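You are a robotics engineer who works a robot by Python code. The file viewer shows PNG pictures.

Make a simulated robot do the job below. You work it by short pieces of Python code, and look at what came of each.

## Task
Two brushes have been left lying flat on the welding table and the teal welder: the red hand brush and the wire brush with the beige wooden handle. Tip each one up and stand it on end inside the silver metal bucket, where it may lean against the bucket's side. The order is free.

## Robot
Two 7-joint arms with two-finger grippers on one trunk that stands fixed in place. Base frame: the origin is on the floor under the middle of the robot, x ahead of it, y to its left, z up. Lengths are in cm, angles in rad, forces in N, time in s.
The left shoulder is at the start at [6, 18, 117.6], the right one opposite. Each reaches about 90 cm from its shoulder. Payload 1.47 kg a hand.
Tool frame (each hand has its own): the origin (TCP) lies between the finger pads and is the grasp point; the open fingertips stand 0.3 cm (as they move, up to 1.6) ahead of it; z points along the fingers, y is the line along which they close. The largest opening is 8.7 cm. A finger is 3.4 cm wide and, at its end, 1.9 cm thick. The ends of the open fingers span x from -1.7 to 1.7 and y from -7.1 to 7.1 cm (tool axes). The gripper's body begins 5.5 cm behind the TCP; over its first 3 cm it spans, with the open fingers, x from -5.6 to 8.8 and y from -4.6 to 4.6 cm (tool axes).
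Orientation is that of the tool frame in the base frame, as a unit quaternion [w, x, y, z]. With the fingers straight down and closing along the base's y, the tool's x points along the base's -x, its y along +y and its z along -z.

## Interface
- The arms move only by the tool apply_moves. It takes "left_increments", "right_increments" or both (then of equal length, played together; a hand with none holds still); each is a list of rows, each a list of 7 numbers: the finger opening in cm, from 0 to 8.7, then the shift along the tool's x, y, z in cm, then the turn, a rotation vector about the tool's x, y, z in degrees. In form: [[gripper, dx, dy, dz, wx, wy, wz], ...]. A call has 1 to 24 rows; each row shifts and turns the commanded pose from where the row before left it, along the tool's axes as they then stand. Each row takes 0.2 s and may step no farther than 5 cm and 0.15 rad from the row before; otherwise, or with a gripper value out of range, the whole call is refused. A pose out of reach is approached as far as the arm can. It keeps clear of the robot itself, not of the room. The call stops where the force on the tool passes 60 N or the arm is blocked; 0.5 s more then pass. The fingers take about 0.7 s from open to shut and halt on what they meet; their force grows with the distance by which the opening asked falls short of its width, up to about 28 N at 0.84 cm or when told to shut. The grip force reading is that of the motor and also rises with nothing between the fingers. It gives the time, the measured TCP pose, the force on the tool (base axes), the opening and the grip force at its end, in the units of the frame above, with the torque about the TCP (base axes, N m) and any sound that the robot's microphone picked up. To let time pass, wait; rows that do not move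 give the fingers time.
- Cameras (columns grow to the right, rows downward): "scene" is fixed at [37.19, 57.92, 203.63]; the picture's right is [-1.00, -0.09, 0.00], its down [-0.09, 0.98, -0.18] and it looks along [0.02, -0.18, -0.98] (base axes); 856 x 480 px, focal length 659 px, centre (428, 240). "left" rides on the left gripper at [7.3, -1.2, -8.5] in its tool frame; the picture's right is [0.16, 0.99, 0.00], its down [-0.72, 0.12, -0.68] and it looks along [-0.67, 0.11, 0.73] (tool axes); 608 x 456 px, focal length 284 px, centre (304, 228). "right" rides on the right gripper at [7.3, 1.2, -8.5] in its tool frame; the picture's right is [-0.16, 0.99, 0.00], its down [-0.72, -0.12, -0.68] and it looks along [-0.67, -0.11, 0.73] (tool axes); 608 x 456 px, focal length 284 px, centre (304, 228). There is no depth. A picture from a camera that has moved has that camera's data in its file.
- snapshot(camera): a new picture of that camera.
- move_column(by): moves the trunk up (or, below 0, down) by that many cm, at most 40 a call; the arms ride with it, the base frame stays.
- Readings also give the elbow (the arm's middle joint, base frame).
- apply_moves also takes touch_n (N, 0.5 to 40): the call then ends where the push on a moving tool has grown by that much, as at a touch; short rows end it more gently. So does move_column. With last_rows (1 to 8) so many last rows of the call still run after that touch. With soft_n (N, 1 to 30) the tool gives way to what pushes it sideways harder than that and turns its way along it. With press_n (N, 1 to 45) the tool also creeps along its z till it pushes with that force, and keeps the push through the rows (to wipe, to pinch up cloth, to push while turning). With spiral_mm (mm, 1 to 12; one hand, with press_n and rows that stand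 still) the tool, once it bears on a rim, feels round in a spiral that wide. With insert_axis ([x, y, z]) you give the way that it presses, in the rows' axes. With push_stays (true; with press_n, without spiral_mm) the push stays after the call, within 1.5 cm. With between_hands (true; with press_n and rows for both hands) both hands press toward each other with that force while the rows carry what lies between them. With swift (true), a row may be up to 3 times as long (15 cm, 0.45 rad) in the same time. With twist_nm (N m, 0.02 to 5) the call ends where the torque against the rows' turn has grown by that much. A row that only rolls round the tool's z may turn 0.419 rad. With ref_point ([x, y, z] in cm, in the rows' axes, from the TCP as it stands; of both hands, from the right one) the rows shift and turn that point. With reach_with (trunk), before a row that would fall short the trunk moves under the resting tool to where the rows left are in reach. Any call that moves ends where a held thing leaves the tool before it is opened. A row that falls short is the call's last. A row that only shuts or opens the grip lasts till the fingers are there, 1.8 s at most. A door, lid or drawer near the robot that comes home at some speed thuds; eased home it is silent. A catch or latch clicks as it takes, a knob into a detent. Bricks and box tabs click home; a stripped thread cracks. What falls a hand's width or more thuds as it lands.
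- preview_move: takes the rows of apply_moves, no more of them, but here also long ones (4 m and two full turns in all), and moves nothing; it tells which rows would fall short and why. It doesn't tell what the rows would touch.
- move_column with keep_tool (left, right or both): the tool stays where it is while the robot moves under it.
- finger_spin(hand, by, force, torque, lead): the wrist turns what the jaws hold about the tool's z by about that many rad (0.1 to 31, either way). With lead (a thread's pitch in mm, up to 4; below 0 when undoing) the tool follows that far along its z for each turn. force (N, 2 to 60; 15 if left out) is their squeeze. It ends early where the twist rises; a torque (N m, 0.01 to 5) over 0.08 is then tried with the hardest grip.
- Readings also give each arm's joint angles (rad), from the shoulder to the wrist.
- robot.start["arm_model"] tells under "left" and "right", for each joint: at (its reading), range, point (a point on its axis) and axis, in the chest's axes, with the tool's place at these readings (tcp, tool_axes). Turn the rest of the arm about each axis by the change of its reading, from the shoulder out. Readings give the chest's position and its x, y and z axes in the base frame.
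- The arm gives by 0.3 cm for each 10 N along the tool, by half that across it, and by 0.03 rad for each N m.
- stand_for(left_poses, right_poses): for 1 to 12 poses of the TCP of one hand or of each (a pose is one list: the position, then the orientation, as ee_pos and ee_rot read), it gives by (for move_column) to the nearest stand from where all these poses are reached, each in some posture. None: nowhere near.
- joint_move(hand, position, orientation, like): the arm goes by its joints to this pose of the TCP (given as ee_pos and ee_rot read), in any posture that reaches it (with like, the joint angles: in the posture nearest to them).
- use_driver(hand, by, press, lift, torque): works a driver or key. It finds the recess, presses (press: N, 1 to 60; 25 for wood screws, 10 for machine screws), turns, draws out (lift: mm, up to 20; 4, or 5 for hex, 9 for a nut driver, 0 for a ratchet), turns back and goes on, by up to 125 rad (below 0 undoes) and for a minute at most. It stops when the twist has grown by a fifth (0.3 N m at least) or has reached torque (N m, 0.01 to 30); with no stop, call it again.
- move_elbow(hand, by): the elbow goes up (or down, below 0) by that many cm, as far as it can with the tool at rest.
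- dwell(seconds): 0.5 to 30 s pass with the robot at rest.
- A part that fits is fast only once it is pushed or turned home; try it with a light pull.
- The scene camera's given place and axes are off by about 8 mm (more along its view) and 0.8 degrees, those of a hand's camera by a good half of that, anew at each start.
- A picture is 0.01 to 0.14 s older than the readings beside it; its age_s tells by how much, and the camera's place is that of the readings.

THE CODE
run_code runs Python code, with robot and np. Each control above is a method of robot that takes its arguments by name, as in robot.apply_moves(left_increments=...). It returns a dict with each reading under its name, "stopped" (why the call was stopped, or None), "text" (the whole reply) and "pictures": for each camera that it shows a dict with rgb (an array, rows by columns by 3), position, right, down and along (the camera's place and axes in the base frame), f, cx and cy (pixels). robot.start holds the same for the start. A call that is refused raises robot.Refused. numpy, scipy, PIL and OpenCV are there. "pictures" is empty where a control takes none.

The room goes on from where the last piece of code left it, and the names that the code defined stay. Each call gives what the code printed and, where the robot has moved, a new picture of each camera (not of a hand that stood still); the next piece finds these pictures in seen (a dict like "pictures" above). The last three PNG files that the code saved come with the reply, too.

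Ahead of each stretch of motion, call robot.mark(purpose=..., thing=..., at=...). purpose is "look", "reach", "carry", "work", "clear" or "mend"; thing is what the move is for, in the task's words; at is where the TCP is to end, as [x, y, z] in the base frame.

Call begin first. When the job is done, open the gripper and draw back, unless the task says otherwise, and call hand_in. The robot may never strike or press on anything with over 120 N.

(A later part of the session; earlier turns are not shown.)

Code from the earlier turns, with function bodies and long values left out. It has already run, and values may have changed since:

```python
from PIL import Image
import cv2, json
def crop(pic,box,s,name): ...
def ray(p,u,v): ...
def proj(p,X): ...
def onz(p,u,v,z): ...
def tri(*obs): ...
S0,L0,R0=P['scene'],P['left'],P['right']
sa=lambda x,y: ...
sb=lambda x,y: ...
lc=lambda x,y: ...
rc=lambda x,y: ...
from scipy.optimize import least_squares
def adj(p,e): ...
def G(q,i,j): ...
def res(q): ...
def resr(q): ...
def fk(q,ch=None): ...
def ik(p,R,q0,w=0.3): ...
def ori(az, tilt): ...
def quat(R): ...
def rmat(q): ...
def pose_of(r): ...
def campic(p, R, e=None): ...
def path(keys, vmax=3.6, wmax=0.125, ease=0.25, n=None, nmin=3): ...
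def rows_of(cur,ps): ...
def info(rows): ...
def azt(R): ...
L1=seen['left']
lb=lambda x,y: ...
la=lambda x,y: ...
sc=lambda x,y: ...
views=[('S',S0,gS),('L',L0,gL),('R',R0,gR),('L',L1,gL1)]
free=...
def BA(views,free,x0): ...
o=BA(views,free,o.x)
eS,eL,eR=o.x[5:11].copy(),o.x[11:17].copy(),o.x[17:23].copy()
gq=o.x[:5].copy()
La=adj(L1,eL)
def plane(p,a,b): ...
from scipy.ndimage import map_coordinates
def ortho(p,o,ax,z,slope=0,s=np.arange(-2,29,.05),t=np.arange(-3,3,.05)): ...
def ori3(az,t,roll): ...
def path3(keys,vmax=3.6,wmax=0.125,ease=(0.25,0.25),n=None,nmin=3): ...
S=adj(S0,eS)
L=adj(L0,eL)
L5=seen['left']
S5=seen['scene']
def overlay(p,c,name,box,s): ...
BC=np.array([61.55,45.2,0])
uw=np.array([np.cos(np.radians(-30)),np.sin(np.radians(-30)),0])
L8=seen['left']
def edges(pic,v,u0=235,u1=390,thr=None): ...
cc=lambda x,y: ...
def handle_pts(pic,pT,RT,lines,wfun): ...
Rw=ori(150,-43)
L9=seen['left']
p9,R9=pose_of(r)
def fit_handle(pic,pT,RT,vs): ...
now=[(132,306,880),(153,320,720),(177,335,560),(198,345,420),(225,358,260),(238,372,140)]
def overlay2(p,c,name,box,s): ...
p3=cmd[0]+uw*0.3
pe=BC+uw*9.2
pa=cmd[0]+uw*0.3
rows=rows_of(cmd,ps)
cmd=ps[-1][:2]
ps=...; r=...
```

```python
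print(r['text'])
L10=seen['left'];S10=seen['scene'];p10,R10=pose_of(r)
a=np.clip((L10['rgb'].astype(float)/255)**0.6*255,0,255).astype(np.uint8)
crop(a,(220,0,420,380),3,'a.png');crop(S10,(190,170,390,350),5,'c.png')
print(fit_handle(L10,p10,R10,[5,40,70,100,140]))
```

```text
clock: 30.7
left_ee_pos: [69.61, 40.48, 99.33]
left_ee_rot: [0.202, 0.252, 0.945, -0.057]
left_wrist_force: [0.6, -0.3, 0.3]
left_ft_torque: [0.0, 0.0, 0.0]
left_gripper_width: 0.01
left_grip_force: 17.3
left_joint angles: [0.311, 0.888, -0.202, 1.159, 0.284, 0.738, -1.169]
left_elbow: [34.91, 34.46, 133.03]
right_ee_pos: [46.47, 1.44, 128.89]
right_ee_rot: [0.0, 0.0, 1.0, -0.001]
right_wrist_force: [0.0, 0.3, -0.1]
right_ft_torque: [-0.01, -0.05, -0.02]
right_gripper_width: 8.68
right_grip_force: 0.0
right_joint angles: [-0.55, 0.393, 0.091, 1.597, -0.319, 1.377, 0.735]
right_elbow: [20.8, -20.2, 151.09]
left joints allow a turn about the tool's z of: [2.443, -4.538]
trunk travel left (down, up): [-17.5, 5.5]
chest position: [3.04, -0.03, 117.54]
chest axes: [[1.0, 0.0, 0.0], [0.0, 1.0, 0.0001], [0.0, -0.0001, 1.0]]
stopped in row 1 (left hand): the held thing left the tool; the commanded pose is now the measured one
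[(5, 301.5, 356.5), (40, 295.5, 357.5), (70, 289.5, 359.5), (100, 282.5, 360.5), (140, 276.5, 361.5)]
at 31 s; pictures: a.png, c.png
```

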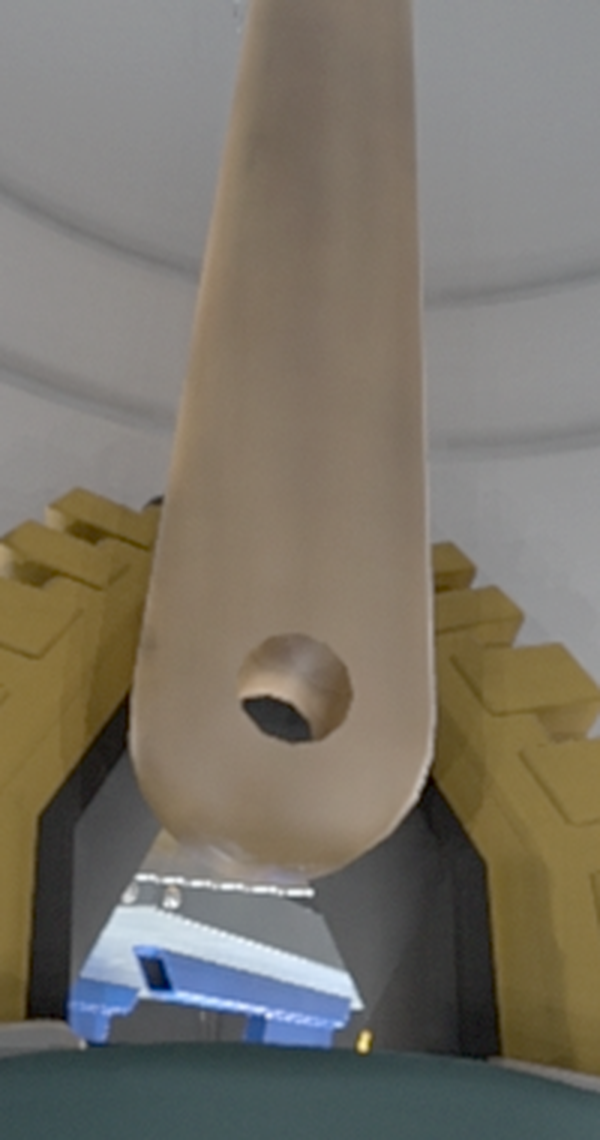

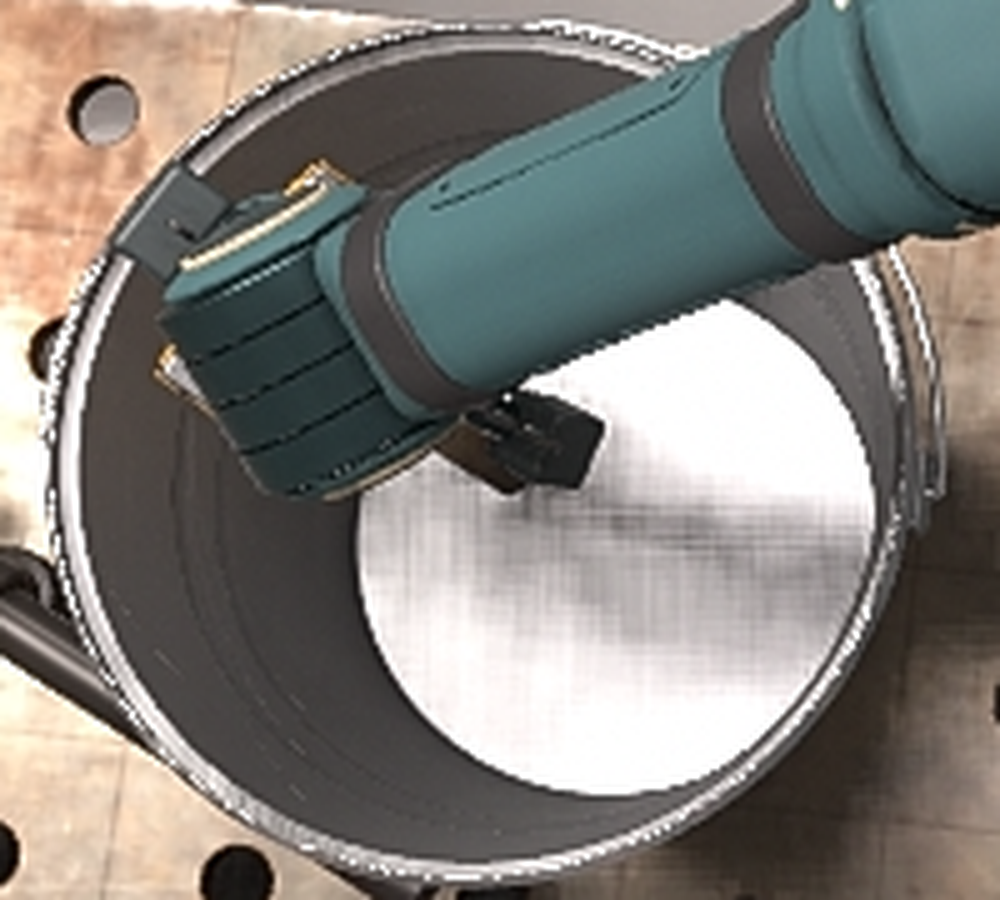

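```python
lw=np.array([-uw[1],uw[0],0])
now=[(132,435,700),(165,431,500),(195,423,320),(224,416,150),(250,412,10)]
for X,T in handle_pts(L10,p10,R10,now,[2.47,2.39,2.26,2.12,2.0]): print(X,T,'r',((X-BC)@uw).round(2),'lat',((X-BC)@lw).round(2))
s10=lambda x,y:(190+x/5-.5,170+y/5-.5)
Sx=adj(S10,eS)
for q_ in [(510,492),(440,452),(470,410)]:
    for z in (77,82,88): 
        X=onz(Sx,*s10(*q_),z);print(q_,X,((X-BC)@uw).round(2),((X-BC)@lw).round(2))
print('old foot',[(proj(Sx,BC+uw*rr_+lw*l+[0,0,77])[0]+.5-[190,170])*5 for rr_,l in ((3.6,1.6),(3.6,-1.6),(7.6,1.6))])
crop(S10,(260,230,330,290),14,'a.png')
```

```text
[ 66.77  42.38 101.18] [ 2.35  0.22 -3.09] r 5.93 lat 0.17
[66.73 42.42 99.25] [ 3.19  0.24 -1.35] r 5.88 lat 0.18
[66.68 42.44 97.14] [4.1  0.25 0.55] r 5.83 lat 0.17
[66.66 42.46 94.65] [5.15 0.27 2.81] r 5.8 lat 0.18
[66.73 42.47 91.97] [6.2  0.33 5.28] r 5.85 lat 0.22
(510, 492) [65.74 44.03 77.  ] 4.21 1.08
(510, 492) [64.62 44.56 82.  ] 2.98 0.98
(510, 492) [63.29 45.19 88.  ] 1.51 0.86
(440, 452) [68.67 42.74 77.  ] 7.39 1.43
(440, 452) [67.44 43.32 82.  ] 6.04 1.32
(440, 452) [65.96 44.01 88.  ] 4.42 1.18
(470, 410) [67.73 40.98 77.  ] 7.46 -0.56
(470, 410) [66.54 41.63 82.  ] 6.1 -0.6
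(470, 410) [65.1  42.41 88.  ] 4.48 -0.64
old foot [array([514.34, 511.8 ]), array([564.47, 445.6 ]), array([433.2 , 452.35])]
at 31 s; pictures: a.png
```

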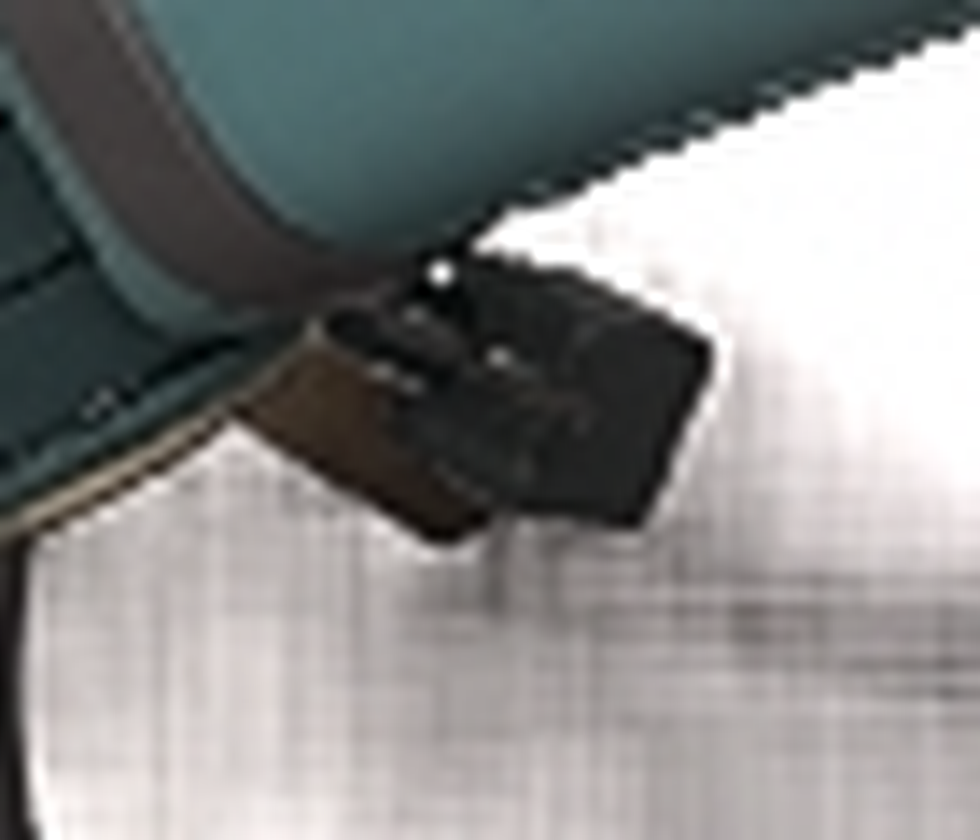

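```python
pm5,Rm5=np.array([32.85,51.22,122.47]),rmat([0.149,-0.455,0.834,-0.273])
Sx=adj(S5,eS);xs=np.arange(-10,13,.025);zs=np.arange(-28,4,.025);ZZ,XX=np.meshgrid(zs,xs)
X=pm5+XX[...,None]*Rm5[:,0]+ZZ[...,None]*Rm5[:,2];uv=proj(Sx,X.reshape(-1,3))
im=np.stack([map_coordinates(S5['rgb'][...,c].astype(float),[uv[:,1],uv[:,0]],order=3).reshape(XX.shape) for c in range(3)],-1).clip(0,255)
im=((im/255)**.7*255).astype(np.uint8).copy()
for z0 in range(-25,4,5):
    for x0 in range(-10,13,5): cv2.drawMarker(im,(int((z0+28)/.025),int((x0+10)/.025)),(255,0,0),cv2.MARKER_CROSS,14,1)
Image.fromarray(im).save('a.png')
print('welder edge',onz(S,494,233,97.7),onz(S,484,360,97.7),onz(S,476,478,97.7))
print('red',tri((S,*sa(684,822)),(L,*lc(770,340)),(La,*lb(128,580))),tri((S,*sa(678,870)),(L,*lc(803,350)),(La,*lb(120,618))),onz(S,*sa(152,745),82),onz(S,*sa(684,846),81.5))
crop(S0,(215,345,395,410),7,'b.png');crop(L1,(0,185,90,265),10,'c.png')
```

```text
welder edge [28.76 37.18 97.7 ] [28.65 57.81 97.7 ] [28.35 75.82 97.7 ]
red (array([46.75, 64.35, 80.83]), [0.12, 0.16, 0.12]) (array([46.86, 66.75, 81.02]), [0.09, 0.21, 0.14]) [74.76 63.03 82.  ] [46.59 65.41 81.5 ]
at 31 s; pictures: a.png, b.png, c.png
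```

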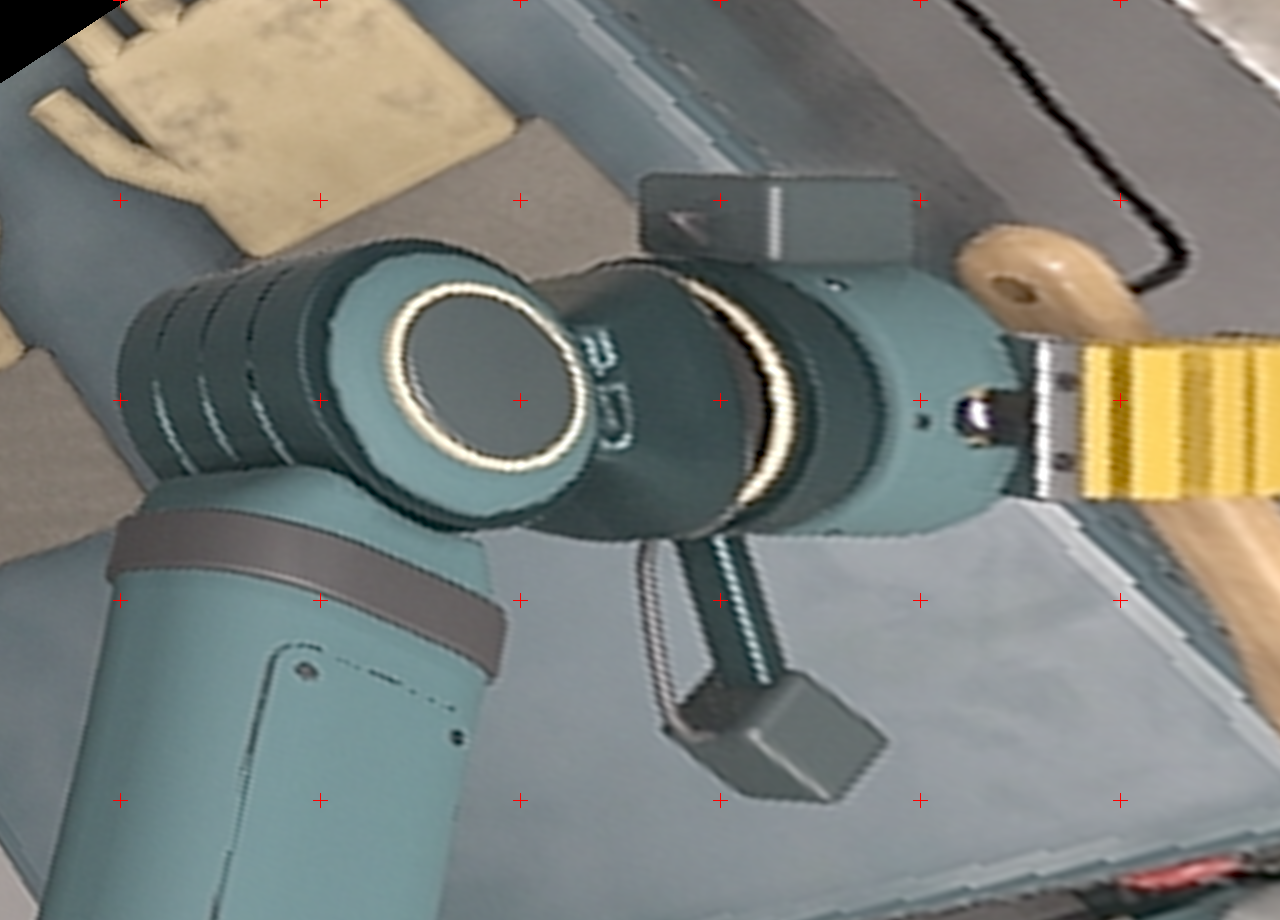

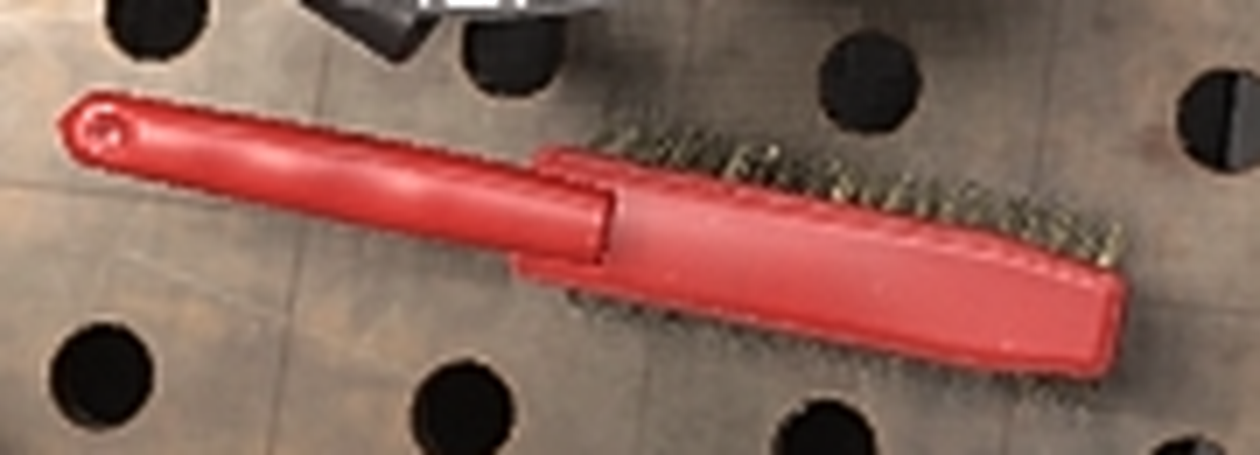

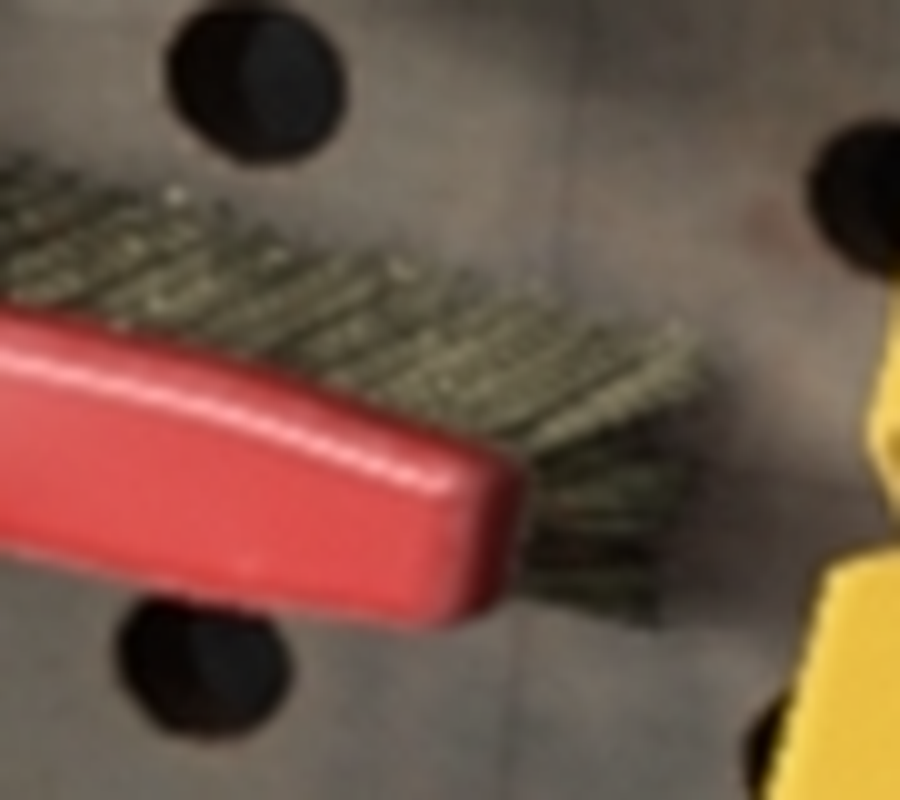

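```python
cmd=(p10.copy(),R10.copy());print(azt(R10))
pu=p10+uw*0.2+np.array([0,0,6.5])
ps=path([[*p10,150,-24,1.6],[*(p10+uw*0.2+[0,0,2.2]),150,-24,3.0],[*pu,150,-24,3.6],[68.3,43,110.5,152,-24,4.4]],vmax=1.9,ease=.4)
rows=rows_of(cmd,ps);info(rows);print(np.array([list(p)+[g_] for p,_,g_ in ps]))
robot.mark(purpose='clear',thing='wire brush with the beige wooden handle',at=[68.3,43,110.5])
r=robot.apply_moves(left_increments=rows);print(r['text'][:330],r['stopped'])
cmd=ps[-1][:2]
```

```text
(np.float64(150.064397790792), np.float64(-24.22257505792303), np.float64(-0.3391102250962273))
9 rows, max step 1.83 0.01
[[ 69.7   40.43 100.13   2.24]
 [ 69.78  40.38 101.26   2.91]
 [ 69.78  40.38 102.72   3.23]
 [ 69.78  40.38 104.52   3.44]
 [ 69.76  40.42 106.34   3.68]
 [ 69.43  41.01 107.99   3.95]
 [ 68.98  41.79 109.15   4.15]
 [ 68.59  42.48 109.96   4.3 ]
 [ 68.3   43.   110.5    4.4 ]]
clock: 33.1
left_ee_pos: [68.24, 42.94, 110.5]
left_ee_rot: [0.2, 0.238, 0.949, -0.051]
left_wrist_force: [0.7, 0.1, -0.2]
left_ft_torque: [-0.01, -0.02, 0.01]
left_gripper_width: 4.8
left_grip_force: 4.3
left_joint angles: [0.269, 0.726, -0.244, 1.122, 0.232, 0.927, -1.08]
left_elbow: [31.78, 33.99, 138.17]
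right_ee_pos: [46.47 None
at 33 s; pictures: scene, left
```

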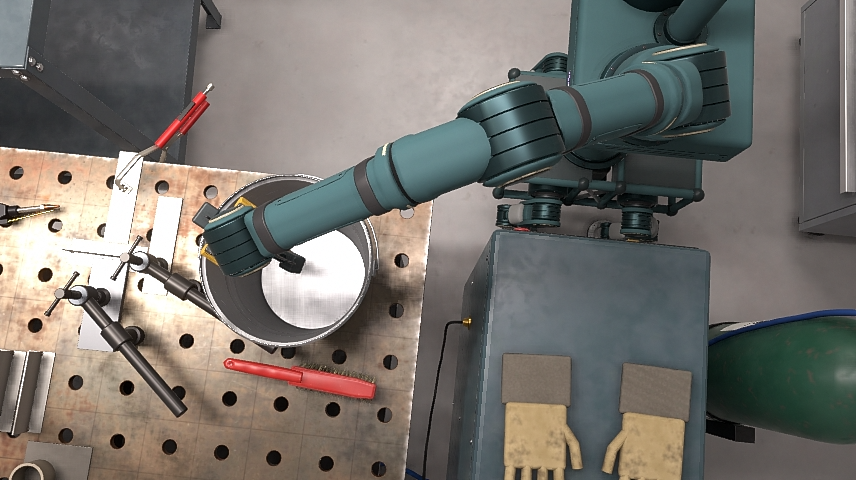

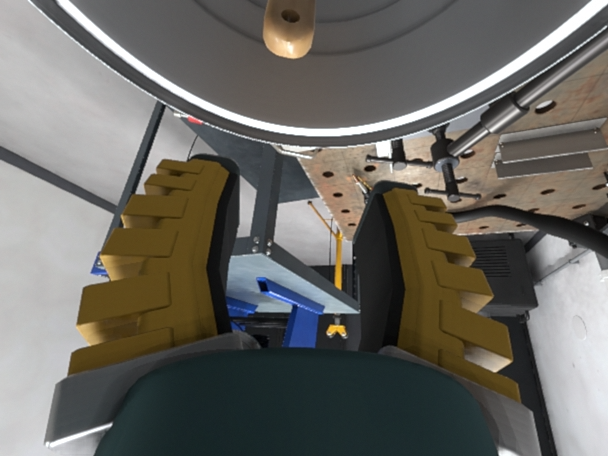

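```python
L11=seen['left']
print('wire hole',tri((adj(L10,eL),318,229),(adj(L11,eL),290.5,15.5)))
he=np.array([46.65,65.5,0]);te=onz(S,*sa(152,745),80.8);ra=(te-he)*[1,1,0];print(te,np.linalg.norm(ra));ra/=np.linalg.norm(ra);azr=np.degrees(np.arctan2(ra[1],ra[0]))+180;print(azr)
gr=he+ra*4.5;gr[2]=80.1
def welder_clear(el,wr):
    t=np.linspace(0,1,50)[:,None];X=wr+(np.array(el)-wr)*t
    d=np.linalg.norm(np.maximum(0,np.stack([X[:,0]-28.8,36-X[:,1],X[:,2]-97.8],1)),axis=1)-np.interp(t[:,0],[0,.15,.5,1],[4.2,4.8,5.3,5.5])
    return d.min().round(2)
Rr=ori(azr,-37);q=np.array(r['left_joint angles'])
prer=gr+np.array([-2,0.15,9.5])
ps=path([[*cmd[0],152,-24,4.4],[60,55.5,109.5,163,-29,5.2],[51.5,64,102,173,-35,6.0],[*prer,azr,-37,6.2]],vmax=3.6)
for p,R,_ in ps+[(gr,Rr,0)]:
    q,e=ik(p,R,q);pts=fk(q)[2];print(p,q,round(e,2),pts[3],pts[5],welder_clear(pts[3],pts[5]))
rows=rows_of(cmd,ps);info(rows)
print(robot.preview_move(left_increments=rows_of(cmd,ps+[(gr,Rr,6)]))['text'])
```

```text
wire hole (array([ 65.86,  42.8 , 101.51]), [0.01, 0.01])
[75.13 63.08 80.8 ] 28.583128114855974
175.14643237731693
[ 67.52  44.39 110.49] [ 0.32  0.71 -0.2   1.14  0.21  0.91 -1.08] 0.0 [ 30.94  34.99 138.24] [ 60.43  48.   128.01] 33.55
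[ 66.37  46.35 110.43] [ 0.37  0.68 -0.17  1.16  0.2   0.89 -1.08] 0.0 [ 29.94  36.15 138.42] [ 59.    49.84 127.86] 33.23
[ 64.82  48.84 110.29] [ 0.44  0.66 -0.13  1.19  0.21  0.87 -1.1 ] 0.0 [ 28.7   37.46 138.63] [ 57.08  52.17 127.59] 32.71
[ 62.81  51.82 110.02] [ 0.51  0.63 -0.1   1.22  0.23  0.85 -1.13] 0.0 [ 27.19  38.9  138.82] [ 54.58  54.92 127.13] 31.88
[ 60.66  54.69 109.63] [ 0.59  0.61 -0.08  1.25  0.26  0.82 -1.17] 0.0 [ 25.65  40.21 138.96] [ 51.9   57.51 126.53] 30.8
[ 58.38  57.37 108.91] [ 0.68  0.59 -0.05  1.28  0.3   0.78 -1.22] 0.0 [ 24.11  41.44 139.  ] [ 49.07  59.88 125.56] 29.19
[ 56.12  59.79 107.48] [ 0.76  0.58 -0.02  1.32  0.36  0.74 -1.29] 0.0 [ 22.75  42.68 138.7 ] [ 46.26  61.94 123.86] 26.74
[ 53.95  61.92 105.55] [ 0.84  0.59  0.01  1.35  0.42  0.69 -1.36] 0.0 [ 21.57  43.96 138.06] [ 43.58  63.71 121.66] 23.81
[ 52.02  63.63 103.05] [ 0.92  0.61  0.05  1.38  0.49  0.64 -1.45] 0.0 [ 20.6   45.29 137.01] [ 41.2   65.07 118.88] 20.26
[50.71 64.45 99.8 ] [ 0.99  0.65  0.08  1.4   0.56  0.58 -1.55] 0.0 [ 20.07  46.61 135.43] [ 39.57  65.69 115.44] 16.47
[49.82 64.93 96.34] [ 1.04  0.71  0.11  1.41  0.61  0.53 -1.64] 0.0 [ 19.82  47.88 133.44] [ 38.47  66.02 111.84] 12.85
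[49.36 65.16 93.45] [ 1.07  0.76  0.13  1.4   0.66  0.5  -1.71] 0.0 [ 19.82  48.81 131.57] [ 37.9   66.18 108.87] 10.13
[49.17 65.25 91.2 ] [ 1.08  0.81  0.14  1.38  0.69  0.48 -1.76] 0.0 [ 19.99  49.4  129.98] [ 37.66  66.25 106.58] 8.27
[49.13 65.27 89.6 ] [ 1.09  0.84  0.14  1.37  0.72  0.47 -1.8 ] 0.0 [ 20.24  49.73 128.82] [ 37.6   66.26 104.97] 7.11
[51.13 65.12 80.1 ] [ 1.08  1.09  0.14  1.16  0.74  0.45 -1.86] 0.0 [ 22.57  50.49 120.16] [39.6  66.11 95.47] 2.59
14 rows, max step 3.61 0.056
every row is in reach
at 33 s; pictures: scene
```

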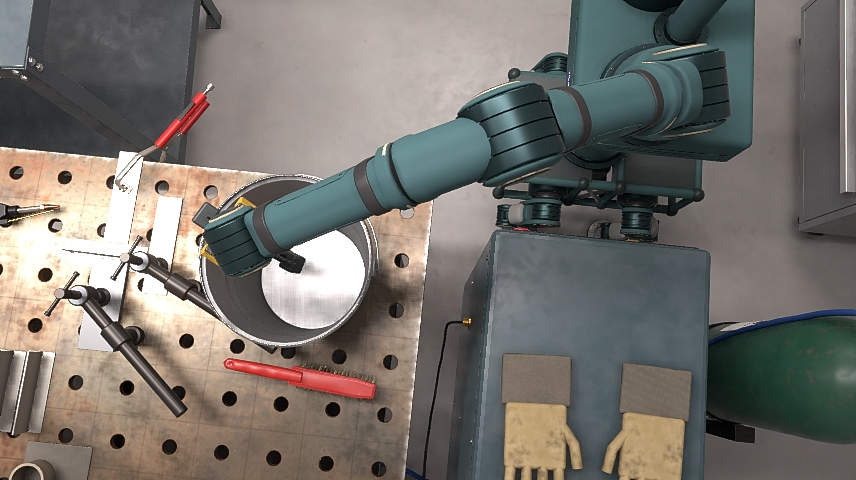

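```python
robot.mark(purpose='reach',thing='red hand brush',at=[float(x) for x in prer])
r=robot.apply_moves(left_increments=rows);print(r['text'][:330],r['stopped'])
cmd=ps[-1][:2]
q=np.array(r['left_joint angles']);q2,e=ik(gr,Rr,q);pts=fk(q2)[2];print(q2,pts[3],welder_clear(pts[3],pts[5]))
```

```text
clock: 36.5
left_ee_pos: [49.07, 65.4, 89.55]
left_ee_rot: [0.318, 0.041, 0.947, -0.012]
left_wrist_force: [0.6, 0.1, 0.6]
left_ft_torque: [-0.02, 0.03, -0.02]
left_gripper_width: 6.34
left_grip_force: 3.8
left_joint angles: [1.054, 0.836, 0.079, 1.367, 0.792, 0.492, -1.847]
left_elbow: [20.96, 49.23, 129.0]
right_ee_pos: [46.48 None
[ 1.05  1.09  0.09  1.16  0.82  0.46 -1.9 ] [ 23.15  50.17 120.35] 2.75
at 37 s; pictures: scene, left
```

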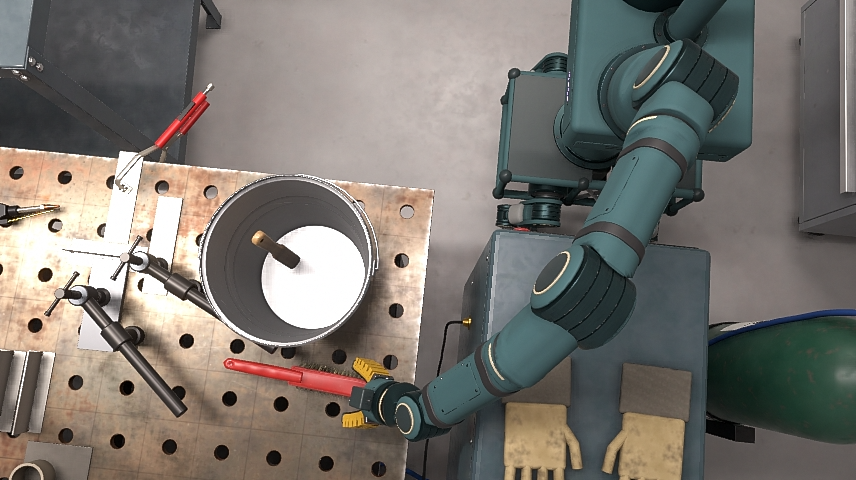

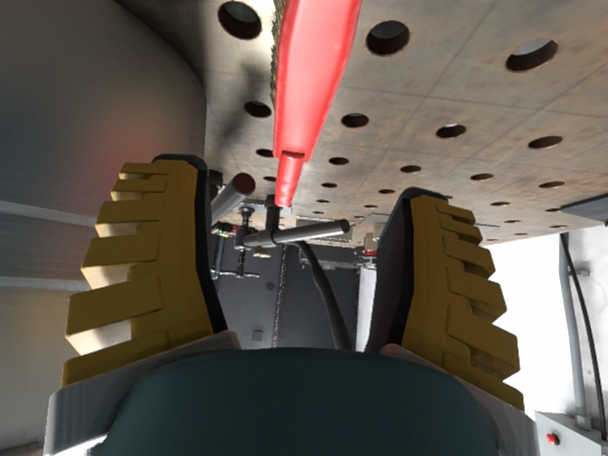

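```python
L12=seen['left'];S12=seen['scene']
Lf=adj(L12,eL)
for i,j in [(1,3),(1,4),(1,5),(2,3),(2,4),(2,5),(2,6),(3,4),(3,5)]: print((i,j),proj(Lf,G(gq,i,j)))
crop(L12,(200,0,420,260),4.5,'a.png');crop(S12,(230,210,330,290),10,'b.png')
```

```text
(1, 3) [[235.77  26.56]]
(1, 4) [[383.52  44.37]]
(1, 5) [[527.1   61.67]]
(2, 3) [[254.59 113.26]]
(2, 4) [[352.17 124.23]]
(2, 5) [[447.92 134.99]]
(2, 6) [[541.89 145.54]]
(3, 4) [[336.67 163.71]]
(3, 5) [[408.49 171.49]]
at 37 s; pictures: a.png, b.png
```

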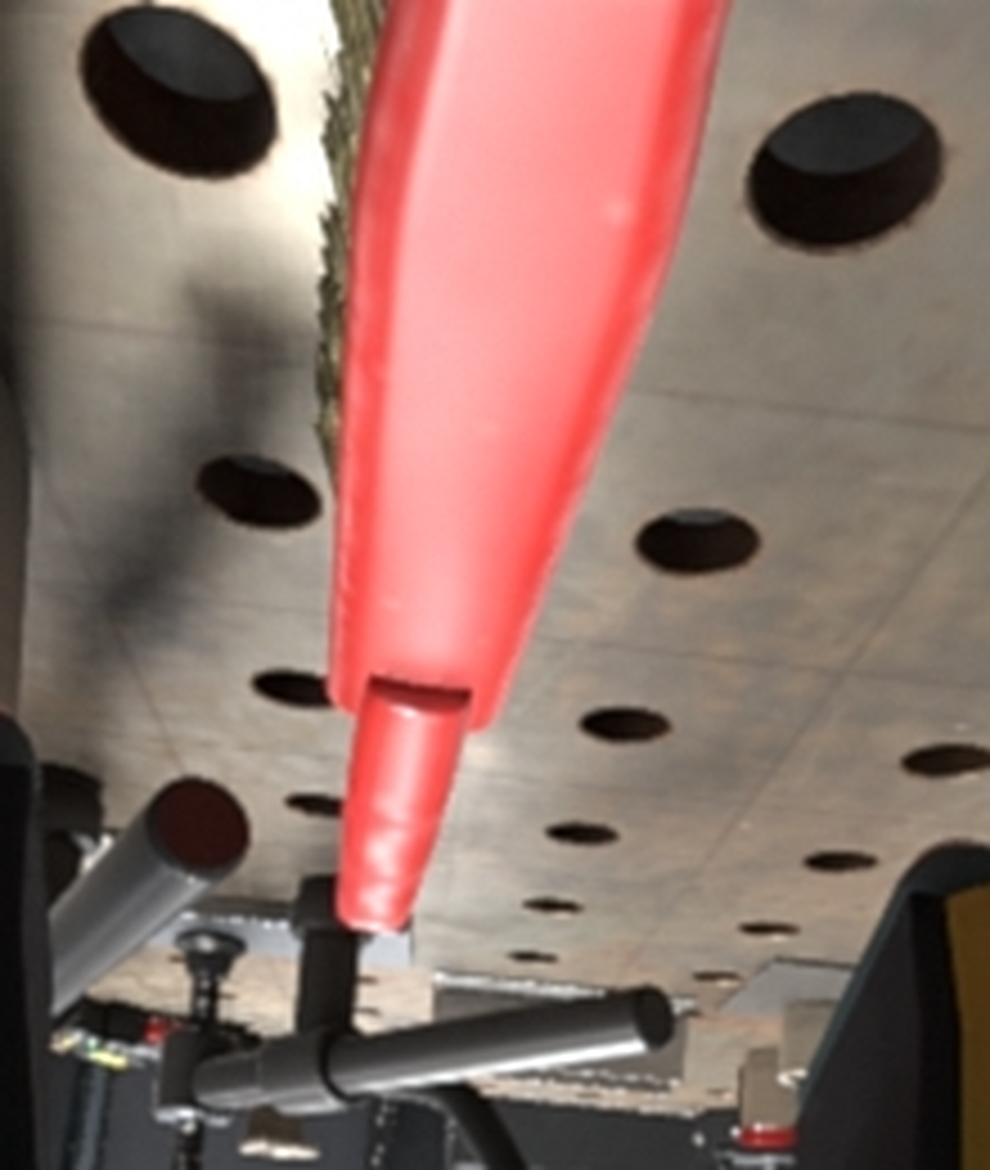

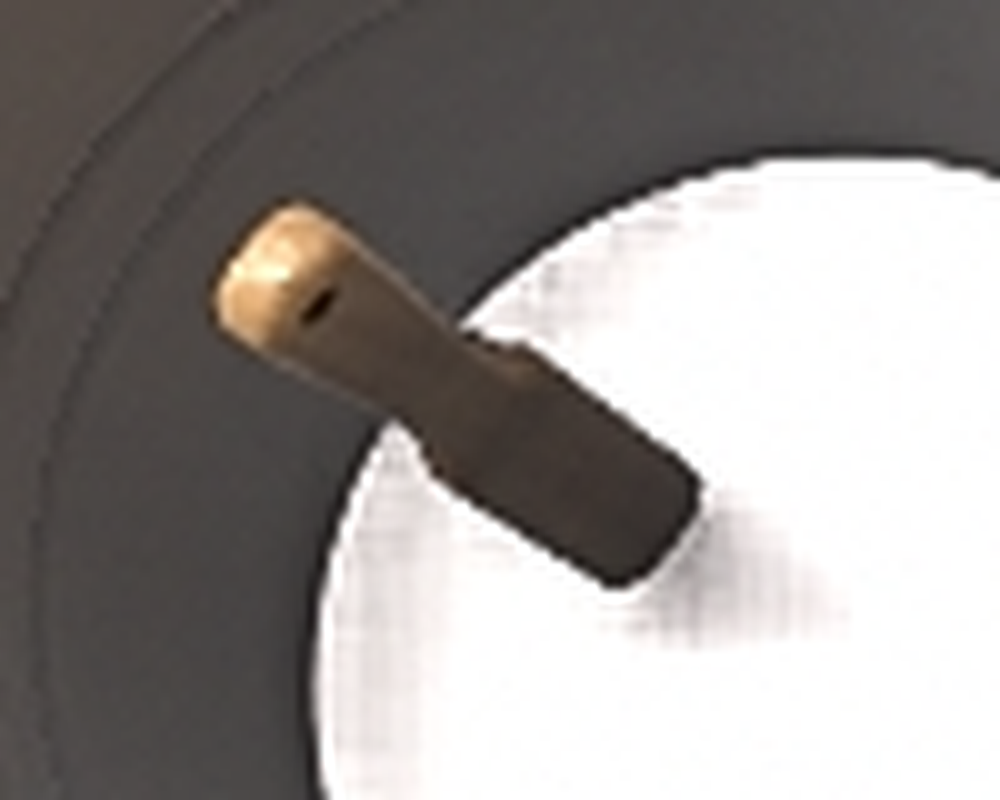

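```python
lf=lambda x,y:(200+x/4.5-.5,y/4.5-.5); sr=lambda x,y:(215+x/7-.5,345+y/7-.5); l5=lambda x,y:(150+x/4-.5,y/4-.5)
gL12={(1,3):lf(179,93),(1,4):lf(845,171),(2,3):lf(258,491),(2,4):lf(698,541),(3,4):lf(625,724),(4,4):lf(582,833),(3,5):lf(950,761),(4,5):lf(840,861),(1,5):(531.5,55),(2,5):(451,130.5),(2,6):(545,142)}
gL5={(0,1):l5(997,91),(0,2):l5(1036,356),(0,3):l5(1069,585),(0,4):l5(1098,783),(1,3):l5(875,616)}
views2=views+[('L',L12,gL12),('L',L5,gL5)]
o2=BA(views2,free,o.x)
eS2,eL2=o2.x[5:11].copy(),o2.x[11:17].copy();gq2=o2.x[:5].copy()
Sn=adj(S0,eS2);Lf=adj(L12,eL2);Ln=adj(L0,eL2);La2=adj(L1,eL2)
print('step top',tri((Sn,*sr(606,226)),(Lf,*lf(420,698))))
print('step base',tri((Sn,*sr(612,227)),(Lf,*lf(420,680))))
print('head rear corners',tri((Sn,*sr(540,152)),(Lf,*lf(332,700))),tri((Sn,*sr(515,268)),(Lf,*lf(492,725))))
print('hole/tip',tri((Sn,*sr(80,127)),(Lf,*lf(373,926))))
print('end',tri((Sn,*sa(684,822)),(Ln,*lc(770,340)),(La2,*lb(128,580))),tri((Sn,*sa(678,870)),(Ln,*lc(803,350)),(La2,*lb(120,618))))
print('tip',onz(Sn,*sr(58,124),80.5),onz(Sn,*sr(1120,326),80.3))
for z in (79.8,80.3,80.8):
    print(z,[ (onz(Lf,*lf(*a),z)[:2].round(2).tolist(),onz(Lf,*lf(*b_),z)[:2].round(2).tolist()) for a,b_ in (((385,5),(730,5)),((352,250),(675,250)),((335,500),(583,500)))])
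print('scene width',np.linalg.norm(onz(Sn,*sr(860,208),80.3)-onz(Sn,*sr(838,347),80.3)))
S_,L_=S,L;S,L=Sn,Ln;print('rim',least_squares(resr,[58,42,105,13]).x);
print('floor',np.array([onz(Sn,*sa(*q_),75.8) for q_ in [(286,446),(650,446),(468,264),(468,627)]]).mean(0))
s12=lambda x,y:(230+x/10-.5,210+y/10-.5)
print('wire top',onz(Sn,*s12(265,258),103),'foot',onz(Sn,*s12(665,540),77))
```

```text
[44.99 30.1  75.06 -0.    9.95] [[-0.29 -0.67 -0.55 -0.61 -0.27 -0.42]
 [ 0.08 -0.2   0.75  0.13  0.01 -0.08]
 [-0.17 -0.1   0.2   0.07 -0.21 -0.17]] 0.5690314033920107 1.8854793195988024 [0.04 0.04 0.07 0.   0.01]
step top (array([60.55, 64.17, 81.56]), [0.04, 0.04])
step base (array([60.44, 64.17, 81.27]), [0.01, 0.01])
head rear corners (array([62.66, 62.42, 80.84]), [0.03, 0.03]) (array([62.91, 65.54, 80.88]), [0.07, 0.07])
hole/tip (array([74.38, 62.98, 82.26]), [0.03, 0.03])
end (array([47.06, 64.32, 80.12]), [0.12, 0.15, 0.11]) (array([47.17, 66.73, 80.32]), [0.08, 0.2, 0.13])
tip [75.5  63.01 80.5 ] [47.02 65.4  80.3 ]
79.8 [([49.17, 63.63], [48.76, 66.88]), ([52.25, 63.17], [51.69, 66.96]), ([57.45, 62.65], [56.71, 66.54])]
80.3 [([48.73, 63.69], [48.34, 66.81]), ([51.69, 63.25], [51.14, 66.88]), ([56.66, 62.76], [55.95, 66.48])]
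80.8 [([48.29, 63.75], [47.92, 66.73]), ([51.12, 63.33], [50.6, 66.8]), ([55.87, 62.86], [55.2, 66.42])]
scene width 3.607313148715163
rim [62.07 45.08 99.7  13.37]
floor [61.79 45.11 75.8 ]
wire top [ 66.38  42.18 103.  ] foot [65.23 43.03 77.  ]
at 37 s; pictures: none, as the robot has not moved
```

```python
eS,eL,gq=eS2,eL2,gq2
gr=np.array([51.5,65.0,79.85])
ps=path([[*cmd[0],azr,-37,6.2],[*gr,azr,-37,5.8]],vmax=2.0,ease=.4)
rows=rows_of(cmd,ps);info(rows)
robot.mark(purpose='reach',thing='red hand brush',at=[float(x) for x in gr])
r=robot.apply_moves(left_increments=rows);print(r['text'][:330],r['stopped'])
cmd=ps[-1][:2]
pts=fk(np.array(r['left_joint angles']))[2];print(welder_clear(pts[3],pts[5]))
```

```text
7 rows, max step 1.93 0.0
clock: 38.3
left_ee_pos: [51.42, 64.99, 79.85]
left_ee_rot: [0.316, 0.041, 0.948, -0.014]
left_wrist_force: [0.6, -1.0, -0.4]
left_ft_torque: [0.0, 0.0, 0.03]
left_gripper_width: 5.98
left_grip_force: 4.3
left_joint angles: [1.056, 1.093, 0.108, 1.15, 0.782, 0.457, -1.873]
left_elbow: [23.21, 49.95, 119.9]
right_ee_pos: [46.48,  None
2.83
at 38 s; pictures: scene, left
```

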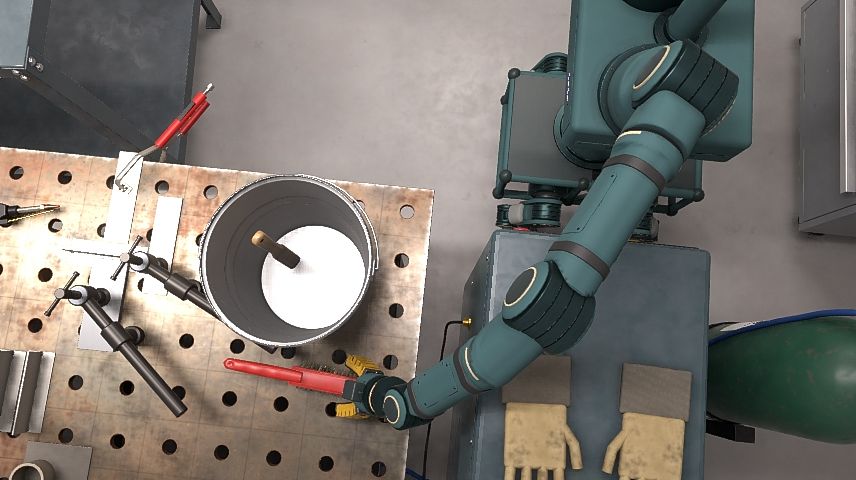

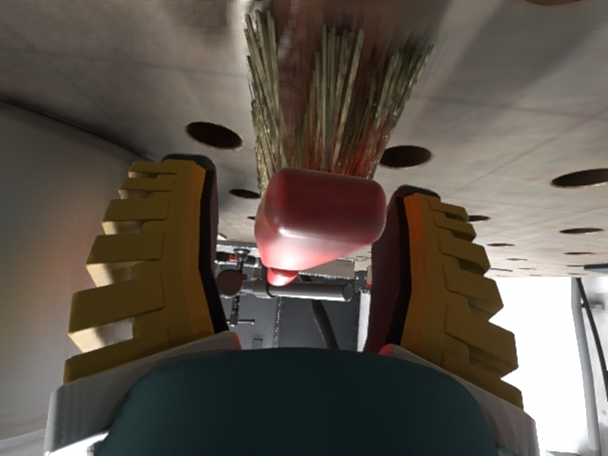

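```python
L13=seen['left'];Lg=adj(L13,eL);p13,R13=pose_of(r)
def onx(p,u,v,x):
    o_,d=ray(p,u,v);return o_+d*(x-o_[0])/d[0]
for nm,u,v,x in [('end bottom',328,174,47.1),('end top',325,237,47.2),('end L',268,200,47.2),('end R',386,210,47.2),('widest L',255,228,51),('step',286,271,60.5),('tip',280,285,74.5),('bristle L',248,13,46.9),('bristle R',432,46,46.9)]:
    print(nm,onx(Lg,u,v,x))
print(onz(Lg,248,13,75.05),onz(Lg,432,46,75.05),p13)
crop(L13,(220,140,420,310),5,'a.png')
```

```text
end bottom [47.1  65.2  79.54]
end top [47.2  65.25 80.91]
end L [47.2  63.96 80.23]
end R [47.2  66.54 80.18]
widest L [51.   63.18 80.23]
step [60.5  64.18 81.34]
tip [74.5  63.31 82.59]
bristle L [46.9  63.   75.89]
bristle R [46.9  67.36 76.19]
[47.69 62.77 75.05] [48.04 67.9  75.05] [51.42 64.99 79.85]
at 38 s; pictures: a.png
```

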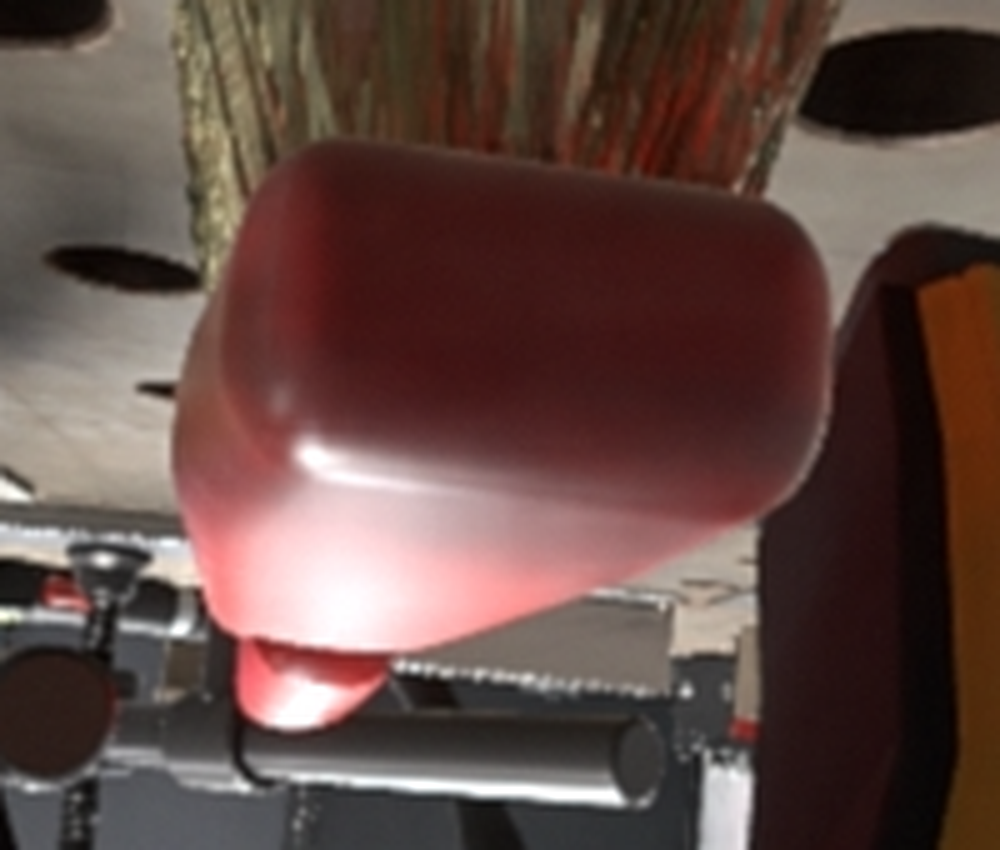

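```python
robot.mark(purpose='reach',thing='red hand brush',at=[float(x) for x in gr])
r=robot.apply_moves(left_increments=[[g_,0,0,0,0,0,0] for g_ in (4.6,3.6,0,0)]);print(r['text'][:330],r['stopped'])
pg,Rgr=pose_of(r)
wh=tri((adj(L10,eL),318,229),(adj(L11,eL),290.5,15.5))[0];print('wire hole',wh)
BC=np.array([61.8,45.1,0])
wc=(np.array([66.38,42.18,0])+(wh+uw*.7)*[1,1,0])/2;print(wc)
WP=np.array([wc+uw*a+lw*l*min(1,np.sqrt(max(0,1-((z-101.8)/1.3)**2)) if z>101.8 else 1)+[0,0,z] for a in (-.8,0,.8) for l in (-1.25,-.6,0,.6,1.25) for z in np.r_[np.arange(89,102,1.),102,102.5,103.05]]+
            [wc+uw*a+lw*l+[0,0,z] for a in (-.8,1.3,3.5) for l in (-1.7,0,1.7) for z in np.arange(76,90,1.)])
def dbox(T,lo_,hi_): return np.linalg.norm(np.maximum(0,np.maximum(np.array(lo_)-T,T-np.array(hi_))),axis=1)
def hand_d(P_,p,R,op=5.2):
    T=(P_-p)@R
    cyl=np.hypot(np.maximum(0,np.hypot(T[:,0],T[:,1])-3.5),np.maximum(0,np.maximum(-16-T[:,2],T[:,2]+5.3)))
    return np.array([cyl.min(),dbox(T,[-5.6,-1.7,-11],[-3,1.7,-6.3]).min(),dbox(T,[-2,-op/2-2.8,-6.5],[2,op/2+2.8,1.6]).min(),(np.linalg.norm(T-[0,0,-19.2],axis=1)-5.7).min(),dbox(T,[3,-3,-11],[10,.6,-6.5]).min()])
Rr=ori(azr,-37);ba=Rr.T@ra;bn=Rr.T@np.array([0,0,-1.]);foot=23.9*ba-2.05*bn
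def red_pose(phi,th,gap=0.3):
    R=ori(phi,53-th);u=np.array([np.cos(np.radians(phi)),np.sin(np.radians(phi)),0]);z=75.8-(R@foot)[2]
    rr_=13.0-0.25-gap-4.8/np.cos(np.radians(th))-(99.7-z)*np.tan(np.radians(th));return BC+u*rr_+[0,0,z],R
for phi in (70,80,90,100,110,150,200,215):
    p,R=red_pose(phi,13);q,e=ik(p,R,np.array(r['left_joint angles']));print(phi,p,'foot',p+R@foot,hand_d(WP,p,R),q,round(e,2))
```

```text
clock: 40.3
left_ee_pos: [51.46, 64.98, 80.07]
left_ee_rot: [0.317, 0.041, 0.948, -0.013]
left_wrist_force: [-1.0, 1.1, 2.0]
left_mean force: [-0.61, 0.13, 0.94]
left_ft_torque: [0.04, -0.01, -0.02]
left_gripper_width: 3.06
left_grip_force: 30.4
left_joint angles: [1.056, 1.089, 0.108, 1.152, 0.782, 0.456, -1.873]
left_elbow: [2 None
wire hole [ 66.1   42.45 101.16]
[66.54 42.14  0.  ]
70 [64.29 51.94 98.63] foot [61.77 45.01 75.8 ] [2.25 2.77 1.41 6.17 7.42] [-0.16  1.1  -1.01  1.39 -0.1   0.34 -2.06] 0.0
80 [63.06 52.27 98.63] foot [61.78 45.   75.8 ] [2.48 2.31 2.25 5.83 7.92] [-0.16  1.12 -1.02  1.35 -0.16  0.47 -1.86] 0.0
90 [61.8  52.38 98.63] foot [61.8 45.  75.8] [2.64 1.83 3.07 5.51 8.3 ] [-0.14  1.13 -1.    1.31 -0.23  0.6  -1.67] 0.0
100 [60.54 52.27 98.63] foot [61.82 45.   75.8 ] [2.76 1.3  3.86 5.22 8.6 ] [-0.11  1.12 -0.95  1.26 -0.29  0.75 -1.5 ] 0.0
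110 [59.31 51.94 98.63] foot [61.83 45.01 75.8 ] [2.83 0.99 4.57 4.98 8.85] [-0.07  1.11 -0.89  1.21 -0.33  0.9  -1.35] 0.0
150 [55.5  48.74 98.63] foot [61.88 45.05 75.8 ] [2.9  0.81 6.36 4.59 9.4 ] [ 0.08  1.13 -0.71  0.99 -0.25  1.42 -0.87] 0.0
200 [54.96 42.61 98.63] foot [61.89 45.13 75.8 ] [2.74 1.46 3.56 5.35 7.84] [ 0.24  1.14 -0.54  0.82  0.08  1.78 -0.16] 0.0
215 [55.84 40.93 98.63] foot [61.88 45.16 75.8 ] [2.51 2.2  2.32 5.81 7.02] [ 0.28  1.12 -0.49  0.82  0.2   1.78  0.08] 0.0
at 40 s; pictures: scene, left
```

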